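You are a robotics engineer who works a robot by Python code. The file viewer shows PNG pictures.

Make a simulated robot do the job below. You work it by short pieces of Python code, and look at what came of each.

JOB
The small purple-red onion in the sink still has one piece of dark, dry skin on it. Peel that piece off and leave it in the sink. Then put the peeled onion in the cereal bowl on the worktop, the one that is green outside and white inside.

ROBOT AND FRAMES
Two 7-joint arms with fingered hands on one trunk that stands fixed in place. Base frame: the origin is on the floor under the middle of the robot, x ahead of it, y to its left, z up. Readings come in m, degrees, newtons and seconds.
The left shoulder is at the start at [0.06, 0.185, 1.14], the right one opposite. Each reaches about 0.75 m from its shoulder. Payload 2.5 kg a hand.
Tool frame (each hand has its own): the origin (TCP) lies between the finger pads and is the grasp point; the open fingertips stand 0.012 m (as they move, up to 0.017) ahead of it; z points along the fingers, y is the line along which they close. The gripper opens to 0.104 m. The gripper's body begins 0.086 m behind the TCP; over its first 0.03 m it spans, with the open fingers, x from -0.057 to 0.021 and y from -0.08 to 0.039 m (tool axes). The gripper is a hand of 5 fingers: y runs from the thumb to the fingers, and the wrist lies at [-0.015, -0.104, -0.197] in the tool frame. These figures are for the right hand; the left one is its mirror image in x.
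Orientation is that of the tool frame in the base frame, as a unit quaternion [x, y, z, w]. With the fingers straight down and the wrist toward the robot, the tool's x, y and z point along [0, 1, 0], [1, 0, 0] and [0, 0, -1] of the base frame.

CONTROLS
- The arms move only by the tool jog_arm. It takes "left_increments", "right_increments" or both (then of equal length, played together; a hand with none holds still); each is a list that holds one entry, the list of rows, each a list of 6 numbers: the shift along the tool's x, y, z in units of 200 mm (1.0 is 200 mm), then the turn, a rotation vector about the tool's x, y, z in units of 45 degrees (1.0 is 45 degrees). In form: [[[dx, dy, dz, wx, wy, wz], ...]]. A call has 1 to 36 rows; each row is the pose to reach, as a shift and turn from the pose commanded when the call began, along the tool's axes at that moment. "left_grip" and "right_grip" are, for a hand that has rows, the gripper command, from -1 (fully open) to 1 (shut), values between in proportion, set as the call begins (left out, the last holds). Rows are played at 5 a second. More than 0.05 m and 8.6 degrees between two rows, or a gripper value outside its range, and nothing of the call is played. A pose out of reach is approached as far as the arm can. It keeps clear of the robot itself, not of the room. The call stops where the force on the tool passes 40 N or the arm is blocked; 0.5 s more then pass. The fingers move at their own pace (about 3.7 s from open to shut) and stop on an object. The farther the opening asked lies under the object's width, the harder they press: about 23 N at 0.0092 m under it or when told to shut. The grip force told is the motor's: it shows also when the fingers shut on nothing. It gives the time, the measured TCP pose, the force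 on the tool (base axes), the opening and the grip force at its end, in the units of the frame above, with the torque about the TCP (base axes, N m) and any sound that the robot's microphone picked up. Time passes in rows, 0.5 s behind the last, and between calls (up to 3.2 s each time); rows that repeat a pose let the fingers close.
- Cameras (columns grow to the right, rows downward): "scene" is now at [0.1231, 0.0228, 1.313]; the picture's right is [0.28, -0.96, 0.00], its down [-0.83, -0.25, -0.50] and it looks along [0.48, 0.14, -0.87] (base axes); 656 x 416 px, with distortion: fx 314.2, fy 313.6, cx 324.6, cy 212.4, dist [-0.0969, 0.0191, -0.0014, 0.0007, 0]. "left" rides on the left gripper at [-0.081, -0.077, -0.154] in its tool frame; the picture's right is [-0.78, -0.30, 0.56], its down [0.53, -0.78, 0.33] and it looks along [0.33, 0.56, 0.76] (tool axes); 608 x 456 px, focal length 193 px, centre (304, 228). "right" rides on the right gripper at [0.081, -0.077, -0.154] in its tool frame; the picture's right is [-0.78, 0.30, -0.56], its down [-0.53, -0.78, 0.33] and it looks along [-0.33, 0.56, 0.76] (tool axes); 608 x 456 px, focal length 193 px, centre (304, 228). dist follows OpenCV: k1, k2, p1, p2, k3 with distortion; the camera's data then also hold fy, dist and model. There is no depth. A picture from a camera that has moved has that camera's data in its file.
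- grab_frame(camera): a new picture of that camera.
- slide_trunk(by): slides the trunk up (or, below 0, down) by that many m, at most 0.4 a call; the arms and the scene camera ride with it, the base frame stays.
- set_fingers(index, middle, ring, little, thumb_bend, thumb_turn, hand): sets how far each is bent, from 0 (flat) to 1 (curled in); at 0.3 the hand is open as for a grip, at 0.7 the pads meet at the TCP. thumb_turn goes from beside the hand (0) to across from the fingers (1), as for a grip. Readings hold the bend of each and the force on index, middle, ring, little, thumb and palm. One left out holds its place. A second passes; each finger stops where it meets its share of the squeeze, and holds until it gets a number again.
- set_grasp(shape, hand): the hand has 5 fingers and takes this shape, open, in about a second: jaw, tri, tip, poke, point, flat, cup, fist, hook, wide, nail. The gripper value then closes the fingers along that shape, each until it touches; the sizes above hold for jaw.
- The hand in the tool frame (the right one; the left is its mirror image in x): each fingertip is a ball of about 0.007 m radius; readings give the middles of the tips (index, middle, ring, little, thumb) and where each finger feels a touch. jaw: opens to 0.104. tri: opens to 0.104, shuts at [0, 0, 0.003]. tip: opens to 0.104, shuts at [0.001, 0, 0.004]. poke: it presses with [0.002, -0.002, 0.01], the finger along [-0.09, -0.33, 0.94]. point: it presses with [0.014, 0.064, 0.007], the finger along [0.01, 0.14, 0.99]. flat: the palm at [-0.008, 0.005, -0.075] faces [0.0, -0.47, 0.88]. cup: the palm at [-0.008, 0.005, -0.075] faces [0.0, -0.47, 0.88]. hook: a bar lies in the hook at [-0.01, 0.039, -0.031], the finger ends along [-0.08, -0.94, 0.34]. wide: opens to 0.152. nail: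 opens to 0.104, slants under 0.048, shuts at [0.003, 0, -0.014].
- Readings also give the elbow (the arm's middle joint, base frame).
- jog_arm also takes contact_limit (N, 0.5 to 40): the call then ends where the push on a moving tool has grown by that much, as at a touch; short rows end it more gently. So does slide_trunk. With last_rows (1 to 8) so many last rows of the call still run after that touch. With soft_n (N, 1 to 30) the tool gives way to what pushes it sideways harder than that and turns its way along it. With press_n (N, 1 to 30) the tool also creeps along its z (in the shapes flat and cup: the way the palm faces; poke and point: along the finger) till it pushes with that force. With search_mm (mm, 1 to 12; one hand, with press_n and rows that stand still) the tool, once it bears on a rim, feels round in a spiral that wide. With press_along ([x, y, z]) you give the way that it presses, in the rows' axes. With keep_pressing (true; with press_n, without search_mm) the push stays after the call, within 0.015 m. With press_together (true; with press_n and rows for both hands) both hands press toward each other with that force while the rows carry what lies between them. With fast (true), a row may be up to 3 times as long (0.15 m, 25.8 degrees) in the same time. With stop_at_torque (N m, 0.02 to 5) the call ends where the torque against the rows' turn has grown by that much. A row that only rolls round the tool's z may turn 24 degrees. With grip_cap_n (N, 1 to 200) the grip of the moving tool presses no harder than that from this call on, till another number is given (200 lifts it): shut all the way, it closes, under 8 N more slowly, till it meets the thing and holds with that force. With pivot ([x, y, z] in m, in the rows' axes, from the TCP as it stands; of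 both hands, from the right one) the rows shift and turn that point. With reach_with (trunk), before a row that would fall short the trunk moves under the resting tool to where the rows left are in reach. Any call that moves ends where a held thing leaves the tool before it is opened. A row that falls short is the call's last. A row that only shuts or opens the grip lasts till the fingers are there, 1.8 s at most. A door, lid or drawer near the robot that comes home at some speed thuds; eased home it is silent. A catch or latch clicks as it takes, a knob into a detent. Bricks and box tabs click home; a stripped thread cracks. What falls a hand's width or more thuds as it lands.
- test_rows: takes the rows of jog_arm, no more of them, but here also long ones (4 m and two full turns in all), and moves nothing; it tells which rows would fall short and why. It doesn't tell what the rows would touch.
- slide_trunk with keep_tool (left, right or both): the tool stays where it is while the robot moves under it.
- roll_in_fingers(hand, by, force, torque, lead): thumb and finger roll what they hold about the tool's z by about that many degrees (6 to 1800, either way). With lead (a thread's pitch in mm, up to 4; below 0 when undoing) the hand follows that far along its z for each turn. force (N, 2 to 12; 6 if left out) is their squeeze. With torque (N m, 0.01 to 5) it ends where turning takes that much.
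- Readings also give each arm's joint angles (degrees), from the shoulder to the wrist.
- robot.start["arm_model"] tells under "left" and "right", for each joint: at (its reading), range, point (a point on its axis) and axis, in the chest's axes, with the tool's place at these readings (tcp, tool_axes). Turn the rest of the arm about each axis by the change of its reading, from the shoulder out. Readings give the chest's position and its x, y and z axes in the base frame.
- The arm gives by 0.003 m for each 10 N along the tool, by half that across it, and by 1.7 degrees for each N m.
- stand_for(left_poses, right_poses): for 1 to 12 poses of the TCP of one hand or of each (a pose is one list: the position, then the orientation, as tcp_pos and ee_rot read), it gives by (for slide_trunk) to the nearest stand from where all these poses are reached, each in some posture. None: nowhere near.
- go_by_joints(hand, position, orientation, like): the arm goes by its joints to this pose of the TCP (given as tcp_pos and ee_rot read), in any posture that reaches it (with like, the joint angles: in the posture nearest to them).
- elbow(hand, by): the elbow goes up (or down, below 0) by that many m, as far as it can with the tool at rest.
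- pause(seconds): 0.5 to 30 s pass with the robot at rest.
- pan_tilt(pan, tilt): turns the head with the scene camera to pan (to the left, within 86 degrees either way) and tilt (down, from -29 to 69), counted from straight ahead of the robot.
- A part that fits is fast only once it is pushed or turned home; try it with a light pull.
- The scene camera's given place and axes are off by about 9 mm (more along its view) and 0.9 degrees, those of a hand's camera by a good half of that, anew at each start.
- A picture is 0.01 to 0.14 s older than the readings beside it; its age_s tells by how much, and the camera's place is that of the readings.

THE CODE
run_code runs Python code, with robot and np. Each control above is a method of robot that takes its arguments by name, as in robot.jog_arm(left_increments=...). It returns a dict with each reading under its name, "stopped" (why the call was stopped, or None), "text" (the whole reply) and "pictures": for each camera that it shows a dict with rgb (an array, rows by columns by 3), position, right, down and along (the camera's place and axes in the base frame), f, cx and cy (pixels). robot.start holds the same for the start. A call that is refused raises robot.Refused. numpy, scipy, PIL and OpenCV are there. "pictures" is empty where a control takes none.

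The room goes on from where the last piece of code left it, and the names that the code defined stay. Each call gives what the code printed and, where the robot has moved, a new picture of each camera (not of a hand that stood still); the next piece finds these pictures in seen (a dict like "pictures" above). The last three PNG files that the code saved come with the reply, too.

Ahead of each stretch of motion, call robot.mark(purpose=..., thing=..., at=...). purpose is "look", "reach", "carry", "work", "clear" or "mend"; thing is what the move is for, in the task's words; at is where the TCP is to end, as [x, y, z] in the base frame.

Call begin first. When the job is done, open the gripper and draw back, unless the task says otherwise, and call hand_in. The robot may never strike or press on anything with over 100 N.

Request:
begin()

```text
The code runs in /workdir/runs/start0.
time: 0.0
left_tcp_pos: [0.3089, 0.308, 1.1825]
left_ee_rot: [0.707, 0.707, -0.002, 0.0]
left_contact_force: [0.3, 0.6, -1.2]
left_torque: [-0.01, -0.01, -0.02]
left_grip_width: 0.1035
left_grasp_force: 0.0
left_shape: jaw
left_bend: [0.3, 0.3, 0.3, 0.3, 0.3, 0.97]
left_finger forces: [0.1, 0.1, 0.1, 0.0, 0.0, 0.0]
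left_fingertips: [[-0.0061, 0.0583, 0.0031], [0.011, 0.0597, 0.004], [0.0286, 0.0602, -0.0013], [0.0436, 0.0568, -0.0185], [-0.0005, -0.0594, 0.0026]]
left_joint angles: [31.3, 111.0, 17.1, 116.3, 113.4, -90.1, 30.5]
left_elbow: [0.0221, 0.4357, 1.2382]
right_tcp_pos: [0.3818, -0.0151, 1.2113]
right_ee_rot: [0.707, 0.707, -0.001, -0.001]
right_contact_force: [0.4, -0.3, -0.2]
right_torque: [0.01, 0.0, 0.0]
right_grip_width: 0.1033
right_grasp_force: 0.0
right_shape: jaw
right_bend: [0.3, 0.3, 0.3, 0.3, 0.3, 0.97]
right_finger forces: [0.1, 0.0, 0.0, 0.1, 0.0, 0.0]
right_fingertips: [[0.006, 0.0586, 0.0027], [-0.0115, 0.0588, 0.0047], [-0.0281, 0.0589, -0.0001], [-0.0419, 0.057, -0.0191], [-0.0004, -0.0584, 0.0023]]
right_joint angles: [133.7, 22.4, -80.2, 97.4, -82.2, 101.3, -103.7]
right_elbow: [0.2439, -0.2693, 1.321]
trunk travel left (down, up): [-0.695, 0.155]
chest position: [0.0024, 0.0018, 1.1405]
chest axes: [[1.0, 0.0, -0.0024], [0.0, 1.0, -0.0015], [0.0024, 0.0015, 1.0]]
head pan, tilt: [16.6, 60.0]
at 0 s; pictures: scene, right, left
```

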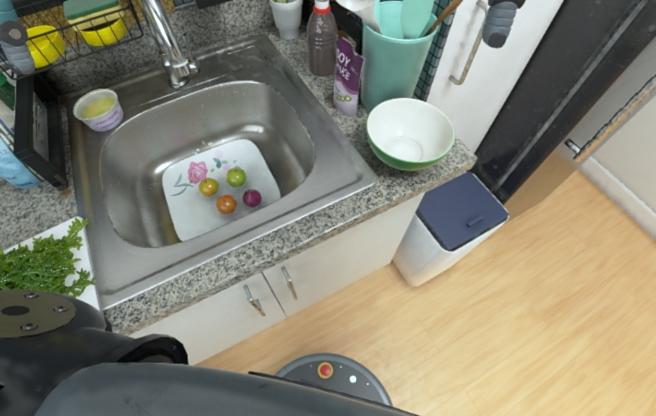

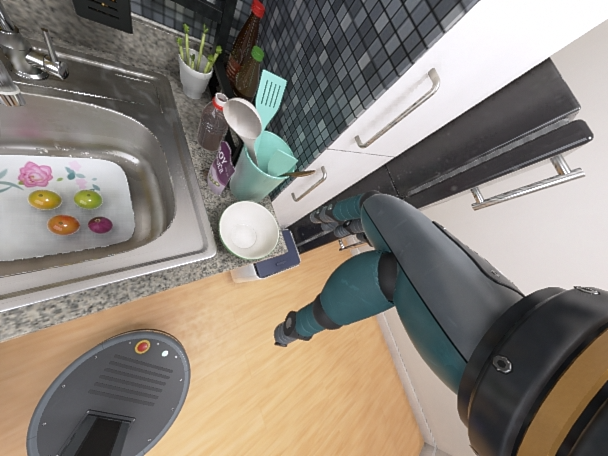

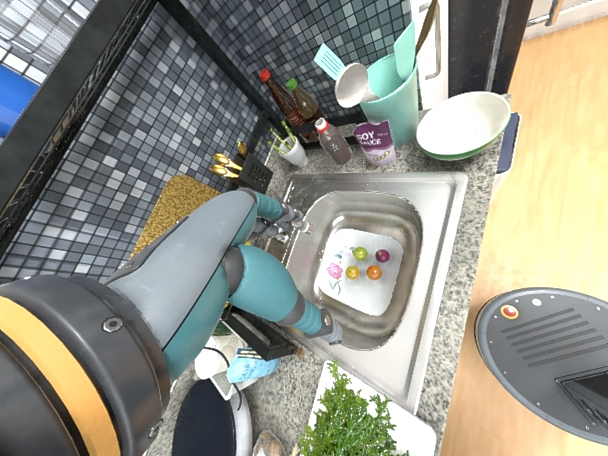

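```python
from PIL import Image
import cv2
S=robot.start
print(S.keys())
for k,p in S['pictures'].items():
    print(k,{a:(b if a!='rgb' else b.shape) for a,b in p.items()})
print(S['arm_model'])
def crop(p,box,s,name):
    im=Image.fromarray(p['rgb']).crop(box); im=im.resize((im.width*s,im.height*s),Image.BICUBIC); im.save(name)
P=S['pictures']
crop(P['scene'],(150,120,300,250),7,'a.png')
crop(P['right'],(0,140,150,270),7,'b.png')
crop(P['left'],(300,210,430,330),8,'c.png')
```

```text
dict_keys(['stopped', 'text', 'time', 'left_tcp_pos', 'left_ee_rot', 'left_contact_force', 'left_torque', 'left_grip_width', 'left_grasp_force', 'left_shape', 'left_bend', 'left_finger forces', 'left_fingertips', 'left_joint angles', 'left_elbow', 'right_tcp_pos', 'right_ee_rot', 'right_contact_force', 'right_torque', 'right_grip_width', 'right_grasp_force', 'right_shape', 'right_bend', 'right_finger forces', 'right_fingertips', 'right_joint angles', 'right_elbow', 'trunk travel left (down, up)', 'chest position', 'chest axes', 'head pan, tilt', 'pictures', 'arm_model'])
scene {'position': array([0.1231, 0.0228, 1.313 ]), 'right': array([ 2.850e-01, -9.585e-01,  7.000e-04]), 'down': array([-0.8312, -0.2476, -0.4978]), 'along': array([ 0.4773,  0.1413, -0.8673]), 'f': 314.2, 'cx': 324.6, 'cy': 212.4, 'fy': 313.6, 'dist': array([-0.0969,  0.0191, -0.0014,  0.0007,  0.    ]), 'model': 'radial', 'age_s': 0.024, 'rgb': (416, 656, 3)}
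right {'position': array([0.3054, 0.0668, 1.3674]), 'right': array([ 0.2951, -0.776 ,  0.5575]), 'down': array([-0.7777, -0.5341, -0.3317]), 'along': array([ 0.5552, -0.3356, -0.761 ]), 'f': 193.1, 'cx': 304.0, 'cy': 228.0, 'age_s': 0.019, 'rgb': (456, 608, 3)}
left {'position': array([0.2318, 0.2275, 1.3373]), 'right': array([-0.2966, -0.7767, -0.5557]), 'down': array([-0.7777,  0.5341, -0.3314]), 'along': array([ 0.5541,  0.3339, -0.7625]), 'f': 193.1, 'cx': 304.0, 'cy': 228.0, 'age_s': 0.028, 'rgb': (456, 608, 3)}
{'left': {'at': [31.33, 110.97, 17.1, 116.29, 113.42, -90.09, 30.51], 'range': [[-66.0, 170.0], [-23.0, 147.0], [-147.0, 147.0], [2.0, 144.0], [-164.0, 164.0], [-115.0, 115.0], [-172.0, 172.0]], 'point': [[0.0573, 0.1231, 0.0003], [0.0573, 0.1833, 0.0004], [0.0422, 0.2589, 0.0252], [0.0203, 0.4332, 0.0978], [0.0788, 0.4075, 0.1523], [0.1976, 0.3193, 0.2427], [0.2309, 0.3194, 0.1989]], 'axis': [[0.0, -1.0, -0.0015], [0.853, -0.0008, 0.522], [0.1868, -0.9333, -0.3066], [0.7166, 0.343, -0.6073], [-0.6852, 0.5086, -0.5213], [-0.4042, -0.861, -0.3087], [-0.6047, -0.0016, 0.7964]], 'slides': [False, False, False, False, False, False, False], 'tcp': [0.3028, 0.3047, 0.0459], 'tool_axes': [[-0.0001, 1.0, 0.0019], [1.0, 0.0001, 0.0037], [0.0037, 0.0019, -1.0]]}, 'right': {'at': [133.68, 22.42, -80.24, 97.4, -82.22, 101.3, -103.67], 'range': [[-66.0, 170.0], [-23.0, 147.0], [-147.0, 147.0], [2.0, 144.0], [-164.0, 164.0], [-115.0, 115.0], [-172.0, 172.0]], 'point': [[0.0573, -0.1265, -0.0001], [0.0573, -0.1867, -0.0002], [0.1113, -0.2176, 0.0516], [0.2405, -0.2717, 0.1802], [0.2595, -0.1993, 0.2182], [0.2711, -0.0342, 0.2699], [0.3044, -0.0341, 0.2261]], 'axis': [[0.0, -1.0, -0.0015], [0.6924, 0.0011, -0.7215], [0.667, -0.3824, 0.6395], [-0.729, -0.1577, 0.6661], [0.0666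, 0.9521, 0.2984], [-0.7736, 0.2382, -0.5872], [0.6049, 0.0015, -0.7963]], 'slides': [False, False, False, False, False, False, False], 'tcp': [0.3763, -0.0188, 0.0731], 'tool_axes': [[0.0007, 1.0, 0.0023], [1.0, -0.0007, 0.0038], [0.0038, 0.0023, -1.0]]}}
at 0 s; pictures: a.png, b.png, c.png
```

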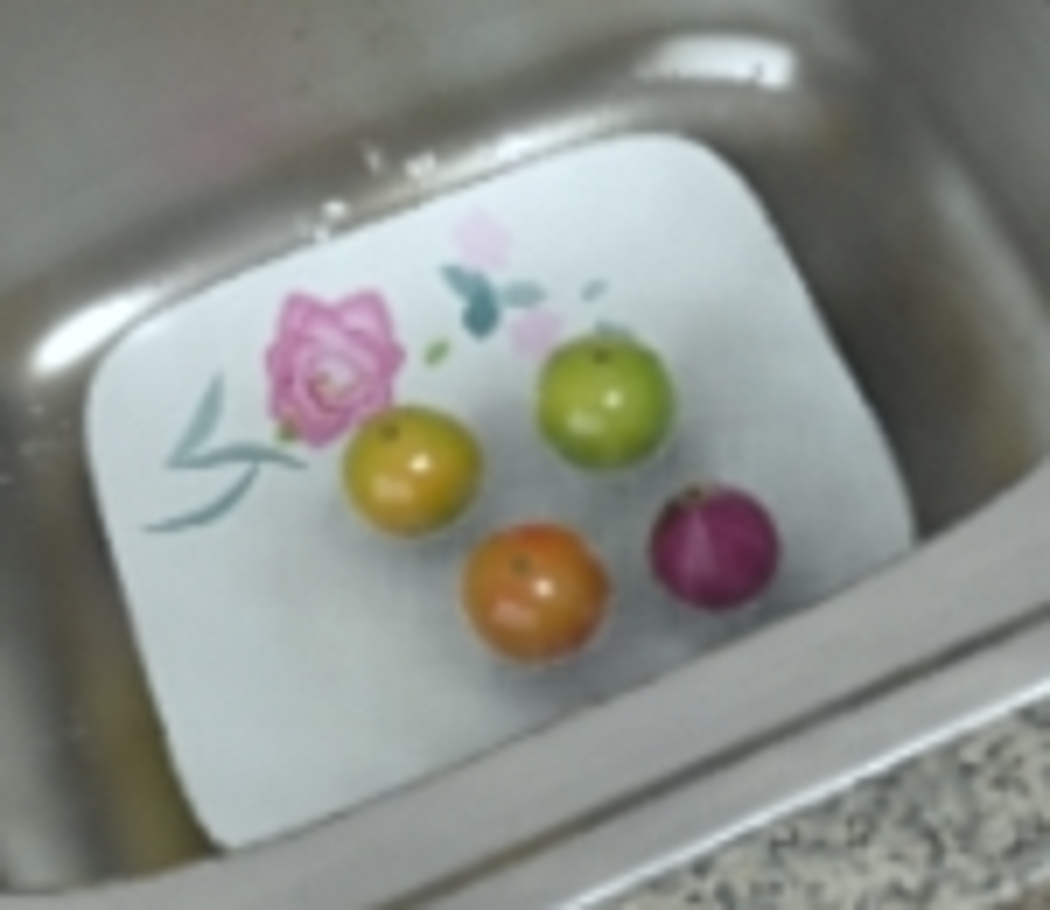

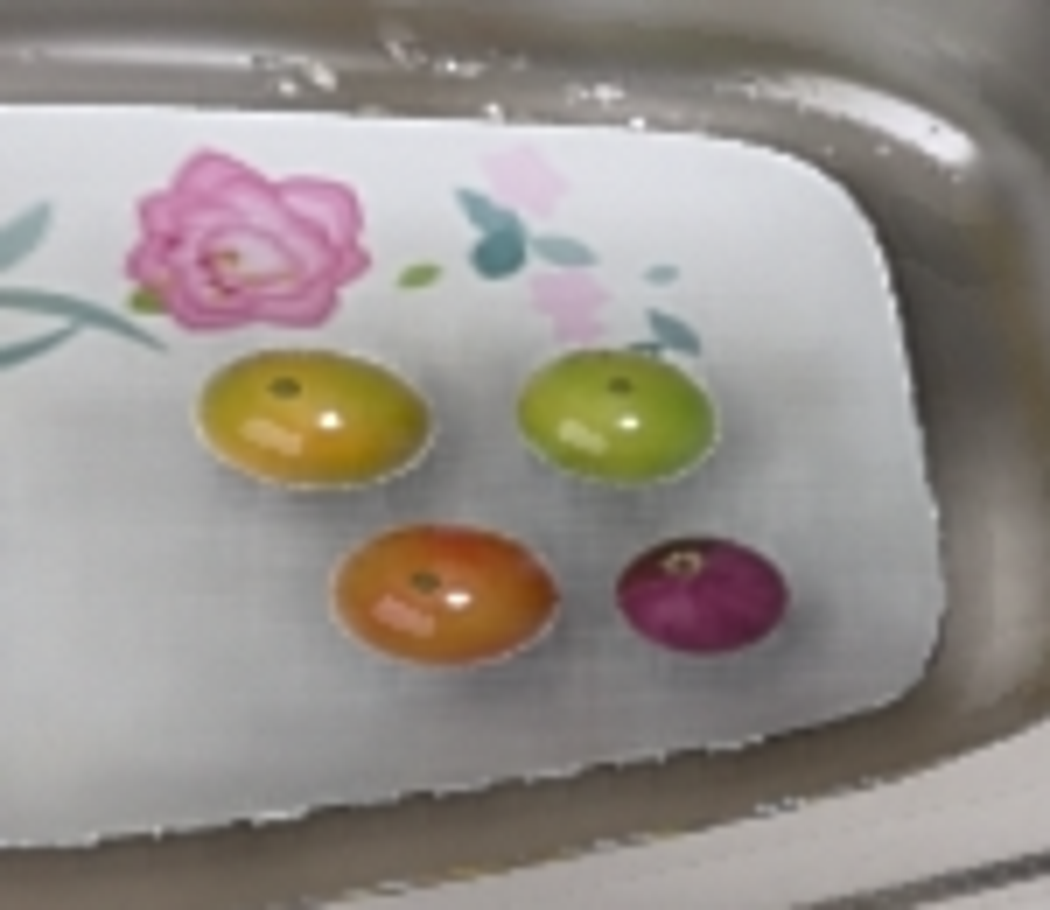

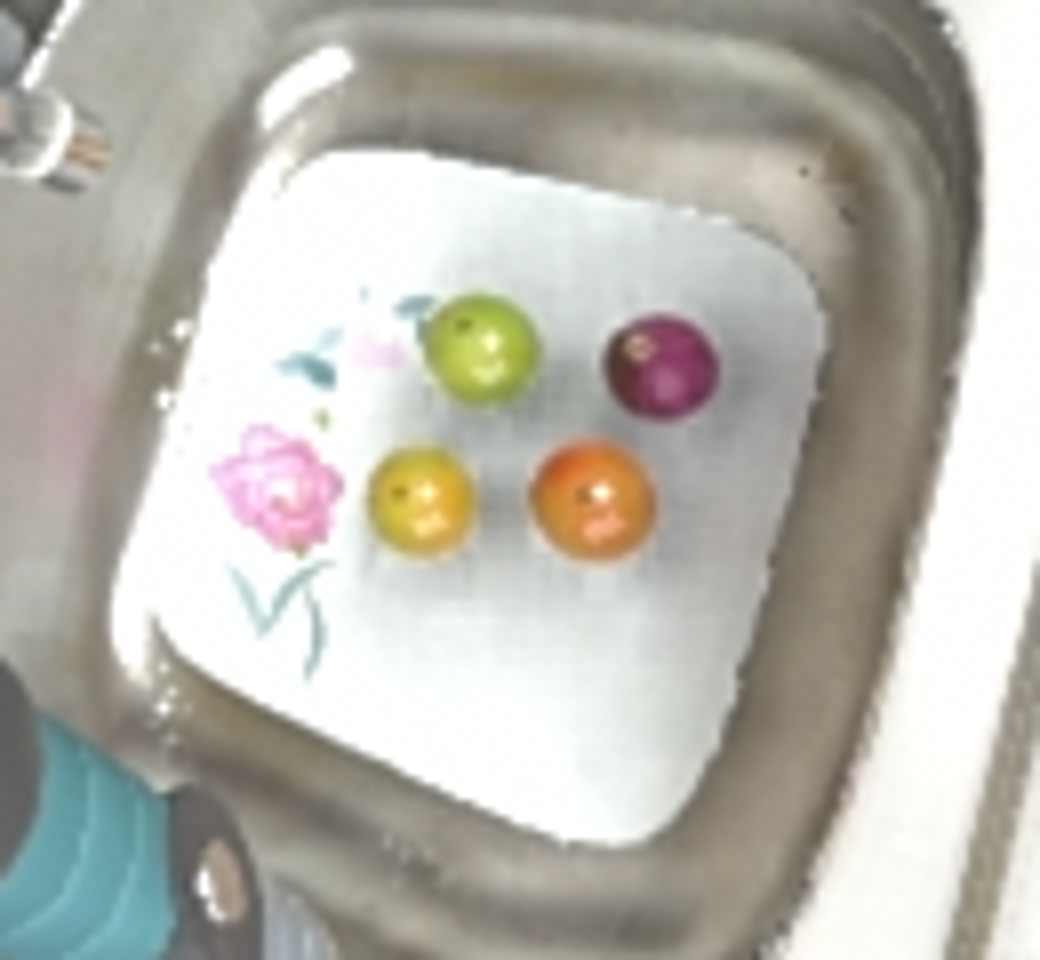

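```python
from scipy.spatial.transform import Rotation as Rot, Slerp
np.set_printoptions(precision=4,suppress=True,linewidth=160)
def ray(p,u,v):
    if 'dist' in p:
        K=np.array([[p['f'],0,p['cx']],[0,p['fy'],p['cy']],[0,0,1]])
        x,y=cv2.undistortPoints(np.array([[[u,v]]],float),K,np.array(p['dist']))[0,0]
    else:
        x,y=(u-p['cx'])/p['f'],(v-p['cy'])/p['f']
    d=x*p['right']+y*p['down']+p['along']
    return np.array(p['position']),d/np.linalg.norm(d)
def proj(p,X):
    d=np.array(X)-p['position']; z=d@p['along']; x=d@p['right']/z; y=d@p['down']/z
    if 'dist' in p:
        k1,k2,p1,p2,k3=p['dist']; r2=x*x+y*y; g=1+k1*r2+k2*r2*r2
        x,y=x*g+2*p1*x*y+p2*(r2+2*x*x), y*g+p1*(r2+2*y*y)+2*p2*x*y
        return np.array([p['cx']+p['f']*x,p['cy']+p['fy']*y])
    return np.array([p['cx']+p['f']*x,p['cy']+p['f']*y])
def tri(obs):
    A=np.zeros((3,3));b=np.zeros(3);rs=[]
    for p,u,v in obs:
        o,d=ray(p,u,v);M=np.eye(3)-np.outer(d,d);A+=M;b+=M@o;rs.append((o,M))
    X=np.linalg.solve(A,b)
    return X,[round(float(np.linalg.norm(M@(X-o))),4) for o,M in rs]
def onz(p,u,v,z):
    o,d=ray(p,u,v);return o+d*(z-o[2])/d[2]
s,r,l=P['scene'],P['right'],P['left']
def A(x,y):return (s,150+x/7-.5,120+y/7-.5)
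def B(x,y):return (r,0+x/7-.5,140+y/7-.5)
def C(x,y):return (l,300+x/8-.5,210+y/8-.5)
pts={'onion':[A(714,546),B(703,596),C(661,367)],'green':[A(606,402),B(617,416),C(483,350)],'yellow':[A(412,471),B(315,417),C(422,502)],'orange':[A(535,592),B(446,594),C(593,501)],
'tip':[A(695,492),B(683,563),C(640,346)],'rose':[A(330,380),B(235,265),C(288,498)],'leaf':[A(437,352),B(420,275),C(322,418)],'teal':[A(481,312),B(498,255),C(320,375)]}
for k,o in pts.items(): print(k,*tri(o), tri(o[1:])[0])
X=tri(pts['onion'])[0]
print('d', 128/7/314*np.linalg.norm(X-s['position']), 110/8/193*np.linalg.norm(X-l['position']))
crop(s,(0,0,500,350),3,'a.png');crop(r,(0,0,340,330),4,'b.png');crop(l,(240,40,540,440),3,'c.png')
```

```text
onion [0.4202 0.2824 0.7527] [0.0088, 0.0098, 0.0052] [0.4134 0.2817 0.7746]
green [0.4584 0.3363 0.7564] [0.0095, 0.0107, 0.0059] [0.4498 0.3337 0.7792]
yellow [0.4177 0.385  0.7552] [0.0094, 0.0106, 0.0059] [0.4104 0.3804 0.7788]
orange [0.3881 0.3271 0.7557] [0.009, 0.0099, 0.0053] [0.3822 0.3246 0.7787]
tip [0.421  0.2823 0.7815] [0.0086, 0.0098, 0.005] [0.4141 0.2814 0.8032]
rose [0.4513 0.4404 0.7384] [0.0101, 0.0106, 0.0065] [0.4432 0.4351 0.7602]
leaf [0.4768 0.415  0.7312] [0.0097, 0.0108, 0.0061] [0.4675 0.4096 0.7549]
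teal [0.4942 0.4068 0.7332] [0.01, 0.0105, 0.007] [0.4855 0.4036 0.7524]
d 0.0399065494069016 0.04393296217247518
at 0 s; pictures: a.png, b.png, c.png
```

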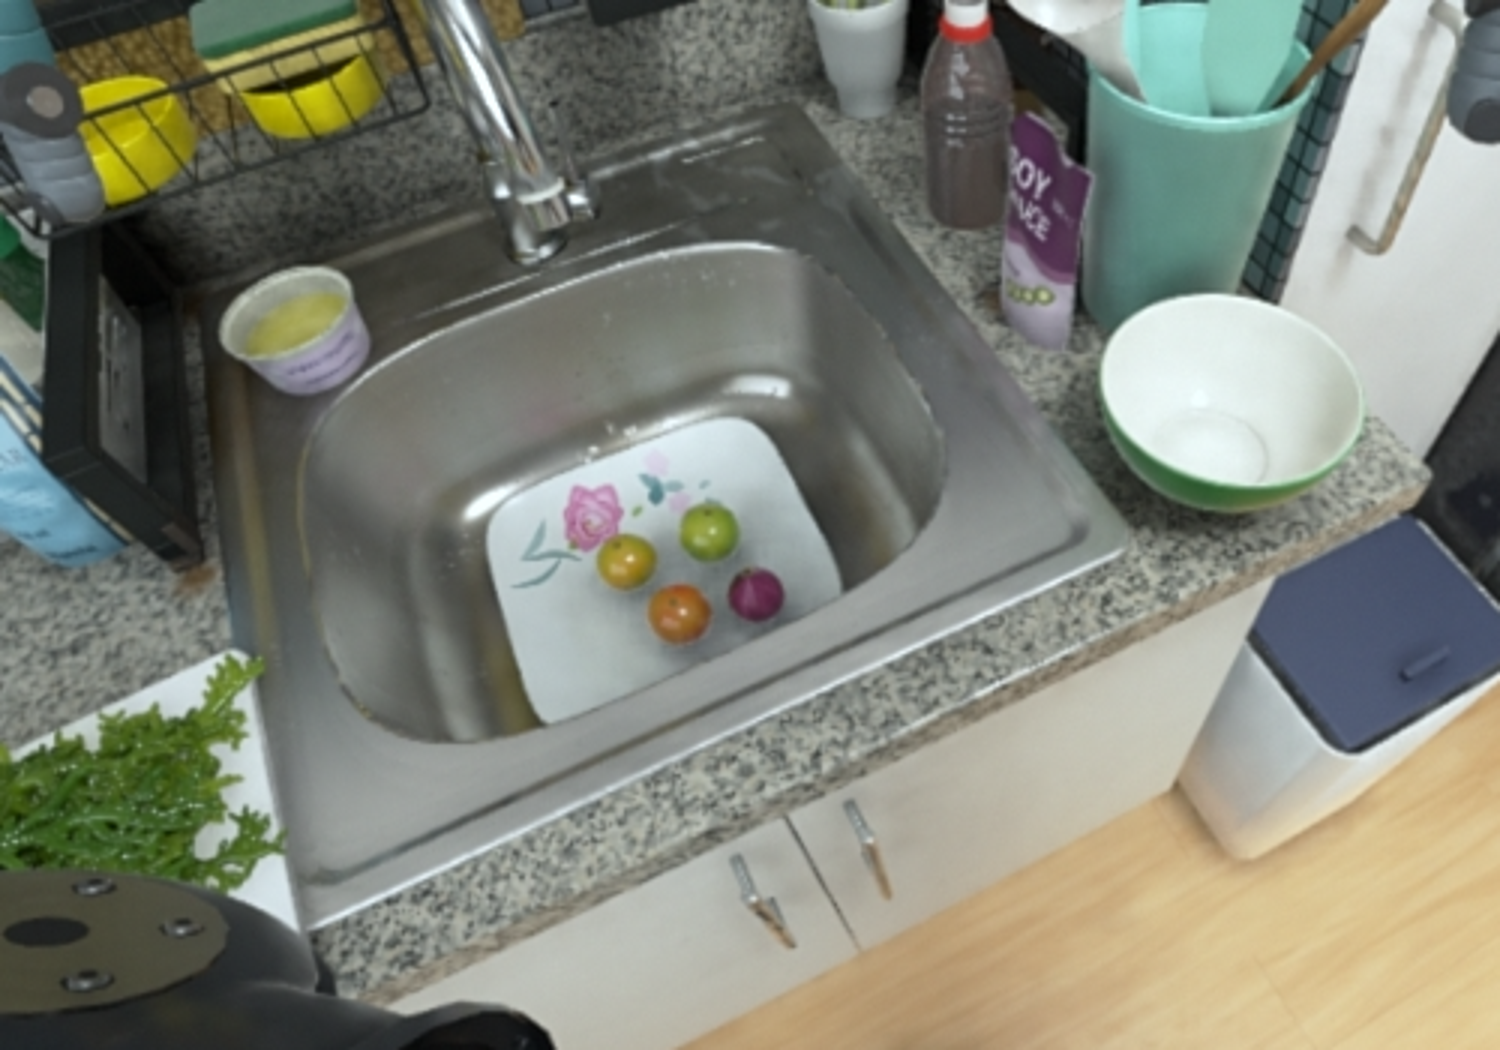

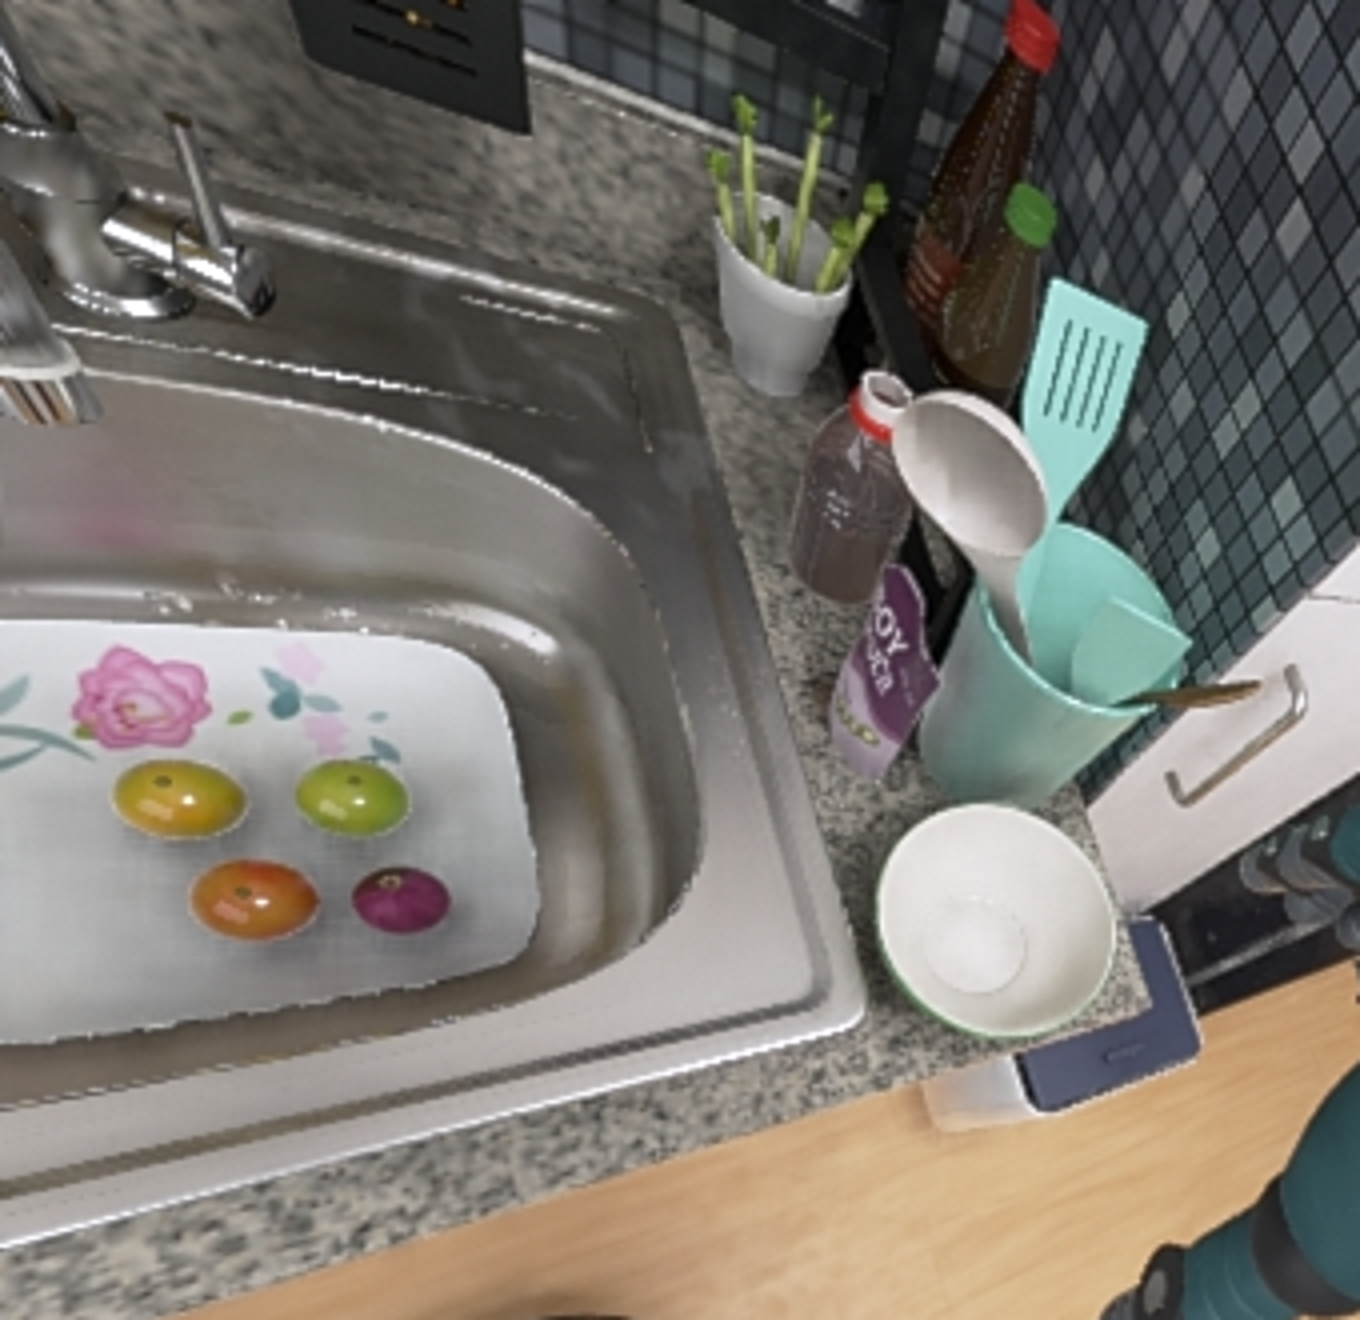

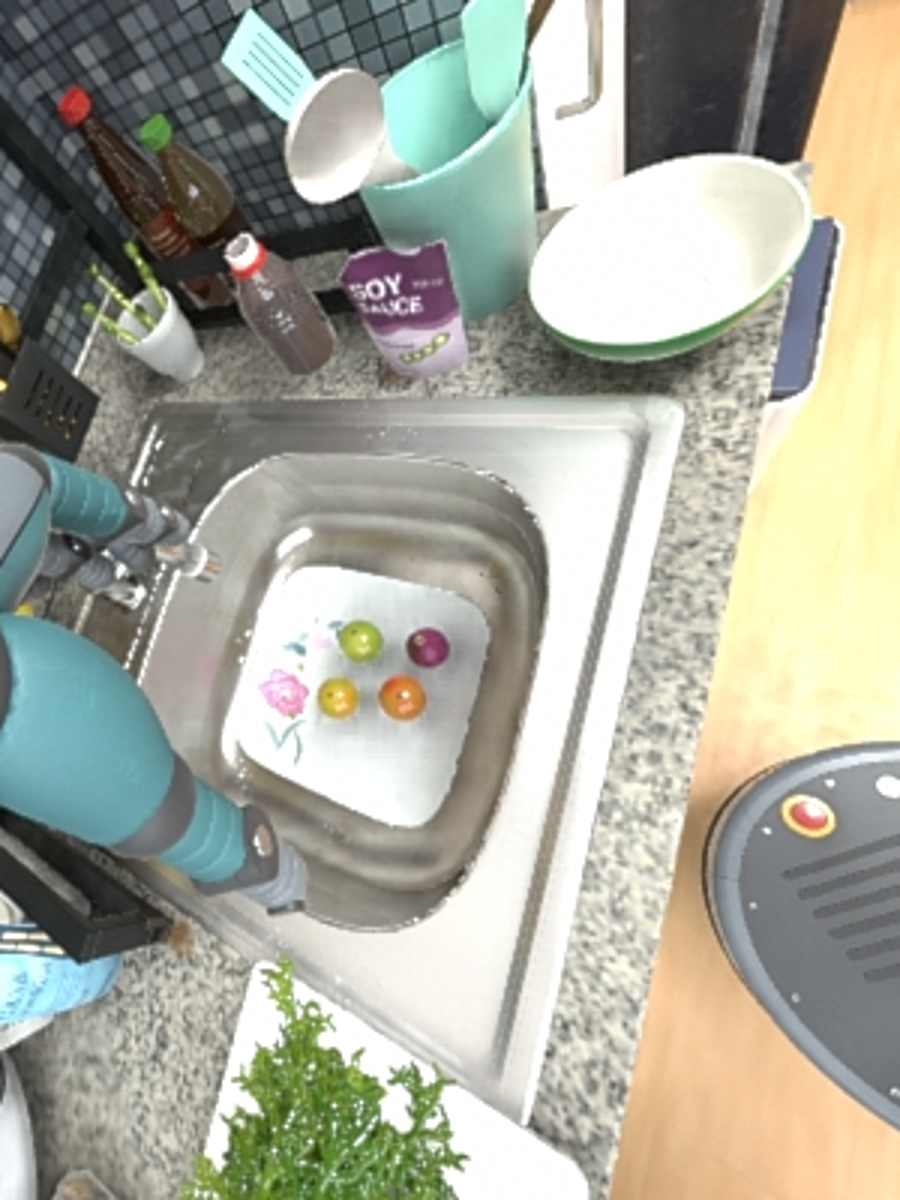

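```python
from scipy.optimize import least_squares
def a3(x,y):return ('scene',s,x/3-.5,y/3-.5)
def b4(x,y):return ('right',r,x/4-.5,y/4-.5)
def c3(x,y):return ('left',l,240+x/3-.5,40+y/3-.5)
OBS={k:[(n,)+o for n,o in zip(['scene','right','left'],v)] for k,v in pts.items()}
OBS.update({'sinkFR':[a3(1127,548),b4(862,1018),c3(680,402)],'sinkBR':[a3(797,102),b4(668,300),c3(155,405)],'sinkFL':[a3(307,932),c3(525,1125)],
'ctrFR':[a3(1430,472),b4(1150,1008),c3(810,163)],'btop':[b4(886,388),c3(242,250)],'redcap':[b4(1031,36),c3(75,106)],'gcap':[b4(1030,213),c3(156,133)],
'sp1':[b4(1055,280),c3(222,58)],'sp2':[b4(1147,322),c3(250,10)],'soy2':[a3(1092,175),b4(940,680),c3(443,241)],
'estop':[('scene',s,325,370),('right',r,143,347),('left',l,510,311.5)],'wb':[('scene',s,352.5,379),('right',r,164.5,353.3),('left',l,536.5,302)],
'rust':[a3(992,300),b4(822,690),c3(390,378)],'rust2':[a3(195,580),c3(180,935)]})
def corr(p,c):
    # c: 3 pos (cam axes) + 3 rotvec (cam axes)
    M=np.array([p['right'],p['down'],p['along']]).T
    q=dict(p); q['position']=np.array(p['position'])+M@c[:3]
    M2=M@Rot.from_rotvec(c[3:]).as_matrix()
    q['right'],q['down'],q['along']=M2.T
    return q
names=['scene','right','left']
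sig={'scene':np.r_[.005,.005,.008,[np.radians(.6)]*3],'right':np.r_[.003,.003,.004,[np.radians(.35)]*3]};sig['left']=sig['right']
def BA(OBS,extra=None,fixed=[]):
    ks=list(OBS)
    X0=np.array([tri([o[1:] for o in OBS[k]])[0] for k in ks])
    def res(x):
        cs={n:x[6*i:6*i+6] for i,n in enumerate(names)};Xs=x[18:].reshape(-1,3);out=[]
        for k,X in zip(ks,Xs):
            for n,p,u,v in OBS[k]: out+=list((proj(corr(p,cs[n]),X)-[u,v])/0.5)
        for n,p,u,v,X,sg in fixed: out+=list((proj(corr(p,cs[n]),X)-[u,v])/sg)
        for n in names: out+=list(cs[n]/sig[n])
        if extra: out+=extra(dict(zip(ks,Xs)))
        return np.array(out)
    z=least_squares(res,np.r_[np.zeros(18),X0.ravel()],loss='soft_l1',f_scale=2,x_scale=0.01)
    cs={n:z.x[6*i:6*i+6] for i,n in enumerate(names)};Xs=dict(zip(ks,z.x[18:].reshape(-1,3)))
    for k in ks: print(k,Xs[k],[np.round(proj(corr(p,cs[n]),Xs[k])-[u,v],1).tolist() for n,p,u,v in OBS[k]])
    for n in names: print(n,cs[n][:3],np.degrees(cs[n][3:]))
    return cs,Xs
ex=lambda X:[(X['sinkFR'][2]-X['sinkBR'][2])/.003,(X['sinkFR'][2]-X['sinkFL'][2])/.003,(X['rust'][2]-X['rust2'][2])/.003,(X['rust'][2]-X['ctrFR'][2])/.003]
CS,XS=BA(OBS,ex)
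```

```text
onion [0.4175 0.284  0.758 ] [[-0.0, 0.0], [-0.0, -0.1], [0.1, -0.0]]
green [0.4555 0.3379 0.7612] [[-0.1, -0.0], [0.1, 0.1], [-0.1, -0.1]]
yellow [0.4156 0.3872 0.7582] [[-0.0, -0.0], [0.0, 0.1], [-0.1, -0.0]]
orange [0.3859 0.3289 0.7596] [[-0.1, -0.0], [0.1, 0.0], [0.0, -0.0]]
tip [0.4184 0.284  0.7862] [[-0.0, -0.1], [0.0, 0.1], [-0.0, 0.1]]
rose [0.449  0.4423 0.7414] [[0.0, 0.1], [-0.1, -0.1], [0.1, -0.2]]
leaf [0.474  0.4168 0.7351] [[0.2, 0.0], [-0.1, -0.1], [0.0, 0.0]]
teal [0.4913 0.408  0.7379] [[0.2, 0.3], [-0.2, -0.2], [0.0, -0.4]]
sinkFR [0.4471 0.0389 0.8746] [[0.3, -0.4], [0.1, 0.1], [-0.0, 0.8]]
sinkBR [0.8226 0.4071 0.8743] [[-0.8, -0.3], [0.3, 1.0], [-0.6, -0.2]]
sinkFL [0.1129 0.3647 0.874 ] [[-0.1, 0.0], [0.1, -0.1]]
ctrFR [ 0.5543 -0.1262  0.8767] [[-0.0, 0.5], [-0.2, -1.2], [0.1, -0.2]]
btop [0.7161 0.2184 1.026 ] [[-0.2, 0.6], [-0.8, -0.4]]
redcap [0.9055 0.2647 1.1318] [[0.1, -0.2], [0.3, 0.1]]
gcap [0.8562 0.2197 1.0837] [[0.0, -0.1], [0.1, 0.1]]
sp1 [0.7116 0.1593 1.1443] [[0.2, -0.5], [0.7, 0.3]]
sp2 [0.7611 0.1222 1.1344] [[-0.0, 0.1], [-0.1, -0.1]]
soy2 [0.5858 0.1062 1.0074] [[-0.1, 0.1], [0.0, 0.1], [-0.1, -0.2]]
estop [0.168  0.0469 0.276 ] [[0.3, 0.0], [-0.3, -0.1], [-0.0, -0.0]]
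wb [ 0.1681 -0.0383  0.2677] [[-0.1, -0.0], [0.2, 0.0], [0.0, 0.1]]
rust [0.624  0.173  0.8755] [[0.0, -0.0], [-0.1, 0.2], [-0.1, -0.1]]
rust2 [0.2654 0.5667 0.8748] [[0.2, -0.3], [-0.0, 0.5]]
scene [-0.003  -0.0002 -0.0001] [ 0.2053 -0.7734 -0.3207]
right [0.0003 0.0008 0.0028] [-0.4892  0.0273 -0.2704]
left [-0.0008 -0.0003 -0.0016] [ 0.235  -0.4148  0.1442]
at 0 s; pictures: none, as the robot has not moved
```

```python
sc,rc,lc=[corr(P[n],CS[n]) for n in names]
rimS=[(300,480),(320,410),(380,355),(480,310),(600,268),(700,243),(770,243),(820,262),(880,330),(930,410),(945,470),(925,530),(870,580),(700,660),(560,720),(480,742),(400,735),(345,690),(315,600)]
rim=np.array([onz(sc,x/3-.5,y/3-.5,0.872) for x,y in rimS]);print(rim)
bowlS=[(1100,375),(1120,330),(1170,300),(1230,294),(1300,320),(1350,370),(1362,410),(1345,455),(1300,480),(1240,486),(1170,465),(1120,425)]
bowlR=[(878,910),(895,850),(940,810),(990,803),(1050,822),(1100,875),(1116,935),(1100,990),(1050,1028),(1000,1032),(940,1008),(895,960)]
def circ(Q):
    A_=np.c_[2*Q[:,:2],np.ones(len(Q))];x=np.linalg.lstsq(A_,(Q[:,:2]**2).sum(1),rcond=None)[0];return x[:2],np.sqrt(x[2]+x[:2]@x[:2])
for z in (.92,.93,.94,.95,.96):
    print(z,circ(np.array([onz(sc,x/3-.5,y/3-.5,z) for x,y in bowlS])),circ(np.array([onz(rc,x/4-.5,y/4-.5,z) for x,y in bowlR])))
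print('spout',tri([(rc,55/4,405/4),(lc,240+208/3,40+567/3),(sc,545/3,222/3)]))
print('tapbase',tri([(rc,125/4,290/4),(sc,538/3,245/3)]))
O=XS['onion']
ims=[]
for p in (sc,rc,lc):
    u,v=proj(p,O);u=int(round(u));v=int(round(v))
    im=p['rgb'][v-16:v+16,u-16:u+16].astype(float)/255
    ims.append(cv2.resize((im**0.7*255).astype(np.uint8),None,fx=16,fy=16,interpolation=cv2.INTER_LANCZOS4))
Image.fromarray(np.hstack(ims)).save('a.png')
```

```text
[[0.3509 0.5536 0.872 ]
 [0.4063 0.5808 0.872 ]
 [0.4626 0.5712 0.872 ]
 [0.5215 0.5248 0.872 ]
 [0.5847 0.4606 0.872 ]
 [0.6297 0.4006 0.872 ]
 [0.6432 0.3495 0.872 ]
 [0.6328 0.3051 0.872 ]
 [0.5774 0.2382 0.872 ]
 [0.517  0.1819 0.872 ]
 [0.4728 0.1574 0.872 ]
 [0.4265 0.1544 0.872 ]
 [0.3844 0.1728 0.872 ]
 [0.3091 0.243  0.872 ]
 [0.2538 0.2996 0.872 ]
 [0.2292 0.335  0.872 ]
 [0.2189 0.3802 0.872 ]
 [0.2322 0.4274 0.872 ]
 [0.2769 0.4831 0.872 ]]
0.92 (array([0.5454, 0.0051]), np.float64(0.07603327389369943)) (array([0.5342, 0.0021]), np.float64(0.07592180958218685))
0.93 (array([0.5346, 0.0057]), np.float64(0.07409936927165436)) (array([0.5291, 0.0035]), np.float64(0.07421639439544925))
0.94 (array([0.5239, 0.0062]), np.float64(0.07216546464960966)) (array([0.5239, 0.0049]), np.float64(0.07251097920871162))
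0.95 (array([0.5131, 0.0067]), np.float64(0.0702315600275673)) (array([0.5188, 0.0063]), np.float64(0.070805564021974))
0.96 (array([0.5023, 0.0072]), np.float64(0.06829765540552178)) (array([0.5137, 0.0077]), np.float64(0.06910014883523874))
spout (array([0.4586, 0.3609, 1.0169]), [0.0023, 0.001, 0.0032])
tapbase (array([0.5936, 0.5163, 0.8736]), [0.0014, 0.0014])
at 0 s; pictures: a.png
```

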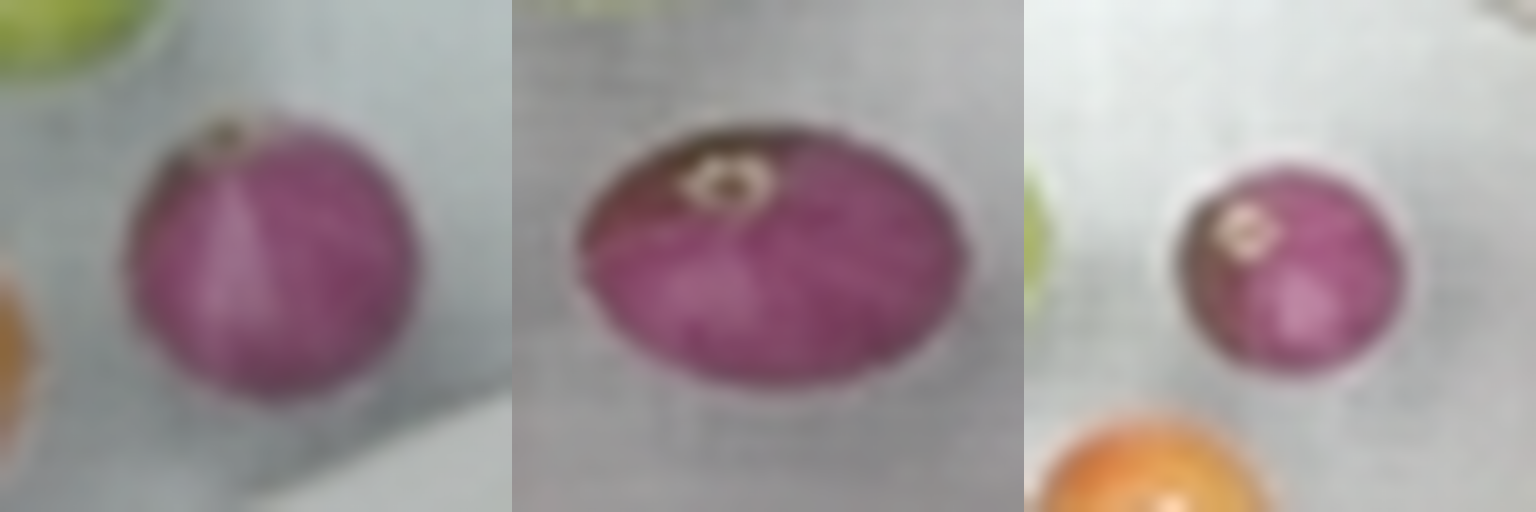

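```python
def view(p,X,half=0.04,n=480,up=np.array([0,0,1.]),gam=0.75,rgb=None):
    o=np.array(p['position']);d=np.array(X)-o;D=np.linalg.norm(d);d/=D
    ex=np.cross(d,up);ex/=np.linalg.norm(ex);ey=np.cross(d,ex)
    g=np.linspace(-half,half,n);U,V=np.meshgrid(g,g)
    W=np.array(X)+U[...,None]*ex+V[...,None]*ey
    uv=proj(p,W.reshape(-1,3)).T.reshape(n,n,2).astype(np.float32)
    src=p['rgb'] if rgb is None else rgb
    im=cv2.remap(src.astype(np.float32),uv[...,0],uv[...,1],cv2.INTER_CUBIC)
    im=(np.clip(im/255,0,1)**gam*255).astype(np.uint8)
    vc=dict(position=o,right=ex,down=ey,along=d,f=D*(n-1)/(2*half),cx=(n-1)/2,cy=(n-1)/2,rgb=im)
    return vc
ims=[]
for n_,p in zip(names,(sc,rc,lc)):
    fr=[robot.grab_frame(camera=n_)['pictures'][n_]['rgb'].astype(float) for i in range(4)]
    vc=view(p,O,rgb=np.mean(fr,0));im=vc['rgb'].copy();im2=im.copy()
    for az in range(0,360,30):
        pl=[proj(vc,O+np.array([.021*np.cos(e)*np.cos(np.radians(az)),.021*np.cos(e)*np.sin(np.radians(az)),.025*np.sin(e)])) for e in np.linspace(0,1.4,10)]
        cv2.polylines(im2,[np.int32(pl)],False,(255,255,255),1);cv2.putText(im2,str(az),tuple(np.int32(pl[0]).tolist()),0,0.45,(0,0,255),1)
    ims.append(np.vstack([im,im2]))
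Image.fromarray(np.hstack(ims)).save('a.png')
```

```text
at 0 s; pictures: a.png
```

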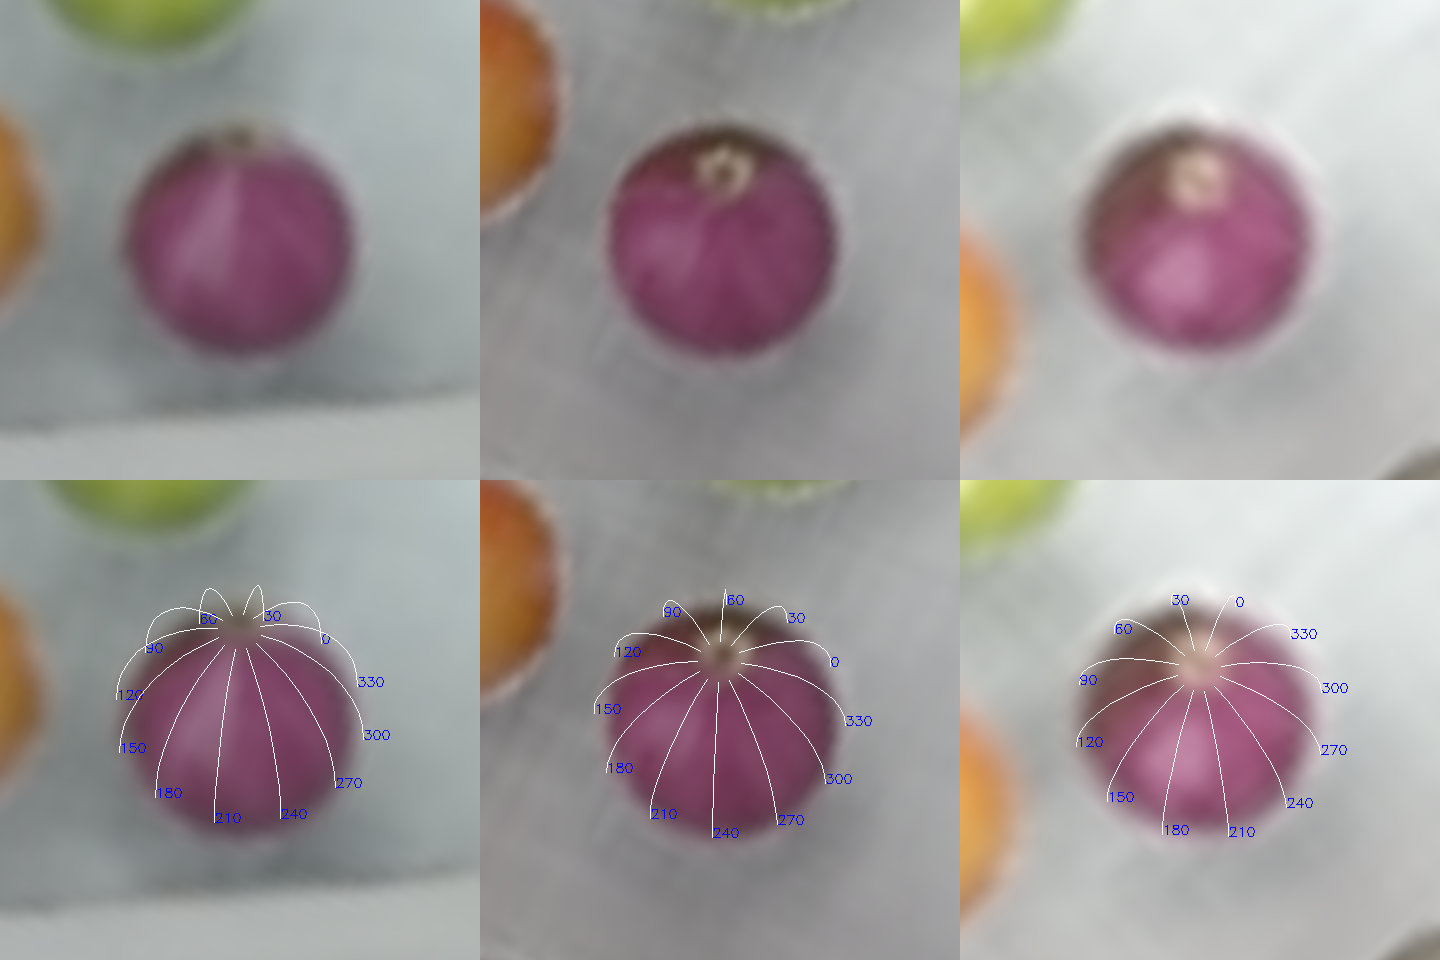

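```python
AM=S['arm_model']
chest=np.array(S['chest position']);CA=np.array(S['chest axes']).T
def fk(h,q,ch=None):
    m=AM[h];Rm=np.eye(3);t=np.zeros(3);pts_=[]
    for i in range(7):
        a=np.array(m['axis'][i]);a=a/np.linalg.norm(a);p=np.array(m['point'][i])
        pts_.append(Rm@p+t)
        Ri=Rot.from_rotvec(a*np.radians(q[i]-m['at'][i])).as_matrix()
        t=Rm@(p-Ri@p)+t;Rm=Rm@Ri
    ch=chest if ch is None else ch
    return ch+CA@(Rm@np.array(m['tcp'])+t), CA@Rm@np.array(m['tool_axes']).T, [ch+CA@p for p in pts_]
def ik(h,pos,Rt,q0,ch=None,w=0.0002):
    lo,hi=np.array(AM[h]['range']).T
    def f(q):
        p,R_,_=fk(h,q,ch);return np.r_[(p-pos)*10,Rot.from_matrix(R_@Rt.T).as_rotvec()*2,(q-q0)*w]
    z=least_squares(f,np.clip(q0,lo+2.1,hi-2.1),bounds=(lo+2,hi-2))
    return z.x,np.linalg.norm(z.fun[:3])/10,np.degrees(np.linalg.norm(z.fun[3:6])/2)
for h in('left','right'):
    p,R_,pp=fk(h,S[h+'_joint angles']);print(h,p,S[h+'_tcp_pos']);print(np.array(pp))
    print(np.linalg.norm(pp[3]-pp[1]),np.linalg.norm(pp[5]-pp[3]),R_.T@(pp[5]-p),R_.T@(pp[6]-p))
def ori(az,pitch=0,roll=0):
    # y (thumb->fingers) at azimuth az, dipping by pitch; then lean about y (roll>0: fingers point toward tool +x side)
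    a=np.radians(az);y=np.array([np.cos(a),np.sin(a),0]);z=np.array([0,0,-1.]);x=np.cross(y,z)
    return np.c_[x,y,z]@Rot.from_euler('x',pitch,degrees=True).as_matrix()@Rot.from_euler('y',roll,degrees=True).as_matrix()
print(ori(-10,15,30))
from scipy.interpolate import splprep,splev
tck,_=splprep(np.vstack([rim,rim[:1]])[:,:2].T,s=0,per=1);RIM=np.c_[np.array(splev(np.linspace(0,1,400),tck)).T,np.full(400,.875)]
def segd(Q,a,b):
    d=b-a;t=np.clip((Q-a)@d/(d@d),0,1);return np.linalg.norm(Q-a-t[:,None]*d,axis=1)
def boxd(Q,lo,hi): return np.linalg.norm(np.maximum(np.maximum(np.array(lo)-Q,Q-np.array(hi)),0),axis=1)
def hand_clear(h,pos,Rt,Q):
    T=(Q-pos)@Rt
    if h=='left':T=T*[-1,1,1]
    return dict(body=boxd(T,[-.058,-.08,-.129],[.024,.04,-.086]).min(),fing=boxd(T,[-.058,0,-.09],[.024,.074,-.02]).min(),thumb=segd(T,np.array([0,-.045,0]),np.array([0,-.06,-.09])).min()-.016,
      wrist=segd(T,np.array([-.015,-.065,-.145]),np.array([-.015,-.104,-.197])).min()-.045,cam=np.linalg.norm(T-[.081,-.077,-.154],axis=1).min()-.03)
TAP=np.array([[.4586,.3609,z] for z in np.linspace(1.01,1.2,20)])
qr0=np.array(S['right_joint angles']);ql0=np.array(S['left_joint angles'])
for az in(-10,0):
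  for pitch in(0,10,20):
    for roll in(15,25,35):
        Rt=ori(az,pitch,roll);q,e,ea=ik('right',O,Rt,qr0,chest+[0,0,-.05])
        print(az,pitch,roll,np.round(q),round(e,3),round(ea,1),{k:round(float(v),3) for k,v in hand_clear('right',O,Rt,RIM).items()},fk('right',q,chest+[0,0,-.05])[2][3])
```

```text
left [0.3053 0.3067 1.1851] [0.3089, 0.308, 1.1825]
[[0.0597 0.1249 1.1405]
 [0.0597 0.1851 1.1405]
 [0.0447 0.2607 1.1653]
 [0.0229 0.4351 1.2377]
 [0.0816 0.4095 1.2921]
 [0.2007 0.3214 1.3822]
 [0.2338 0.3214 1.3383]]
0.2707506748800932 0.25574350919531313 [ 0.015  -0.1045 -0.1972] [ 0.015  -0.0713 -0.1532]
right [ 0.3786 -0.0167  1.2129] [0.3818, -0.0151, 1.2113]
[[ 0.0597 -0.1247  1.1405]
 [ 0.0597 -0.1849  1.1404]
 [ 0.1138 -0.2157  1.1922]
 [ 0.2433 -0.2695  1.3206]
 [ 0.2623 -0.1971  1.3585]
 [ 0.2739 -0.0319  1.41  ]
 [ 0.3071 -0.0318  1.3661]]
0.2707983726710469 0.25571262737736117 [-0.015  -0.1044 -0.1972] [-0.015  -0.0713 -0.1533]
[[ 0.2778  0.9513 -0.1339]
 [ 0.8304 -0.1677  0.5313]
 [ 0.483  -0.2588 -0.8365]]
-10 0 15 [  58.  -21.  -90.   64. -162.   72.  -73.] 0.027 7.5 {'body': 0.003, 'fing': 0.055, 'thumb': 0.044, 'wrist': -0.012, 'cam': 0.077} [ 0.2674 -0.0694  0.9607]
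-10 0 25 [  59.  -21.  -94.   64. -162.   67.  -64.] 0.013 3.4 {'body': 0.008, 'fing': 0.063, 'thumb': 0.038, 'wrist': -0.034, 'cam': 0.059} [ 0.269  -0.0694  0.9633]
-10 0 35 [  63.  -21. -103.   64. -162.   61.  -49.] 0.001 0.2 {'body': 0.008, 'fing': 0.067, 'thumb': 0.036, 'wrist': -0.034, 'cam': 0.041} [ 0.2761 -0.0699  0.9752]
-10 10 15 [  63.  -21.  -90.   60. -146.   69.  -76.] 0.026 7.2 {'body': 0.0, 'fing': 0.063, 'thumb': 0.049, 'wrist': 0.005, 'cam': 0.097} [ 0.2782 -0.0694  0.9798]
-10 10 25 [  61.  -21.  -90.   60. -150.   64.  -69.] 0.012 3.0 {'body': 0.003, 'fing': 0.068, 'thumb': 0.04, 'wrist': -0.018, 'cam': 0.08} [ 0.2739 -0.0694  0.9718]
-10 10 35 [  69.  -21. -104.   61. -145.   55.  -51.] 0.0 0.0 {'body': 0.006, 'fing': 0.07, 'thumb': 0.035, 'wrist': -0.041, 'cam': 0.061} [ 0.2861 -0.07    0.9963]
-10 20 15 [  67.  -21.  -90.   55. -132.   65.  -80.] 0.027 7.4 {'body': 0.012, 'fing': 0.068, 'thumb': 0.058, 'wrist': 0.02, 'cam': 0.116} [ 0.2847 -0.0694  0.9938]
-10 20 25 [  65.  -21.  -90.   55. -134.   60.  -74.] 0.013 3.2 {'body': 0.0, 'fing': 0.072, 'thumb': 0.046, 'wrist': -0.004, 'cam': 0.098} [ 0.2816 -0.0694  0.9867]
-10 20 35 [  71.  -21. -103.   56. -128.   49.  -59.] 0.0 0.0 {'body': 0.005, 'fing': 0.075, 'thumb': 0.038, 'wrist': -0.029, 'cam': 0.078} [ 0.2903 -0.0702  1.0068]
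0 0 15 [  59.  -21.  -90.   63. -159.   67.  -82.] 0.019 5.1 {'body': 0.002, 'fing': 0.056, 'thumb': 0.04, 'wrist': -0.014, 'cam': 0.065} [ 0.2699 -0.0694  0.9648]
0 0 25 [  58.  -21.  -90.   61. -161.   62.  -77.] 0.004 0.9 {'body': 0.006, 'fing': 0.064, 'thumb': 0.035, 'wrist': -0.034, 'cam': 0.051} [ 0.2667 -0.0694  0.9595]
0 0 35 [  67.  -18. -106.   66. -157.   51.  -54.] 0.0 0.0 {'body': 0.006, 'fing': 0.069, 'thumb': 0.035, 'wrist': -0.035, 'cam': 0.036} [ 0.2887 -0.0845  0.9866]
0 10 15 [  64.  -21.  -90.   58. -143.   64.  -86.] 0.021 5.7 {'body': 0.001, 'fing': 0.065, 'thumb': 0.046, 'wrist': 0.005, 'cam': 0.088} [ 0.2799 -0.0694  0.9833]
0 10 25 [  63.  -21.  -90.   57. -144.   59.  -81.] 0.006 1.6 {'body': 0.003, 'fing': 0.072, 'thumb': 0.039, 'wrist': -0.016, 'cam': 0.074} [ 0.2773 -0.0694  0.9779]
0 10 35 [  69.  -18. -103.   61. -140.   47.  -64.] 0.0 0.0 {'body': 0.007, 'fing': 0.074, 'thumb': 0.034, 'wrist': -0.039, 'cam': 0.058} [ 0.2921 -0.0826  0.9963]
0 20 15 [  67.  -21.  -90.   53. -128.   61.  -92.] 0.026 6.9 {'body': 0.015, 'fing': 0.072, 'thumb': 0.057, 'wrist': 0.022, 'cam': 0.111} [ 0.2859 -0.0694  0.9964]
0 20 25 [  66.  -21.  -90.   51. -128.   56.  -88.] 0.011 2.8 {'body': 0.001, 'fing': 0.075, 'thumb': 0.047, 'wrist': -0.0, 'cam': 0.096} [ 0.2836 -0.0694  0.9912]
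0 20 35 [  71.  -20. -103.   53. -119.   44.  -77.] 0.0 0.0 {'body': 0.007, 'fing': 0.08, 'thumb': 0.039, 'wrist': -0.025, 'cam': 0.079} [ 0.2926 -0.0743  1.0076]
at 0 s; pictures: none, as the robot has not moved
```

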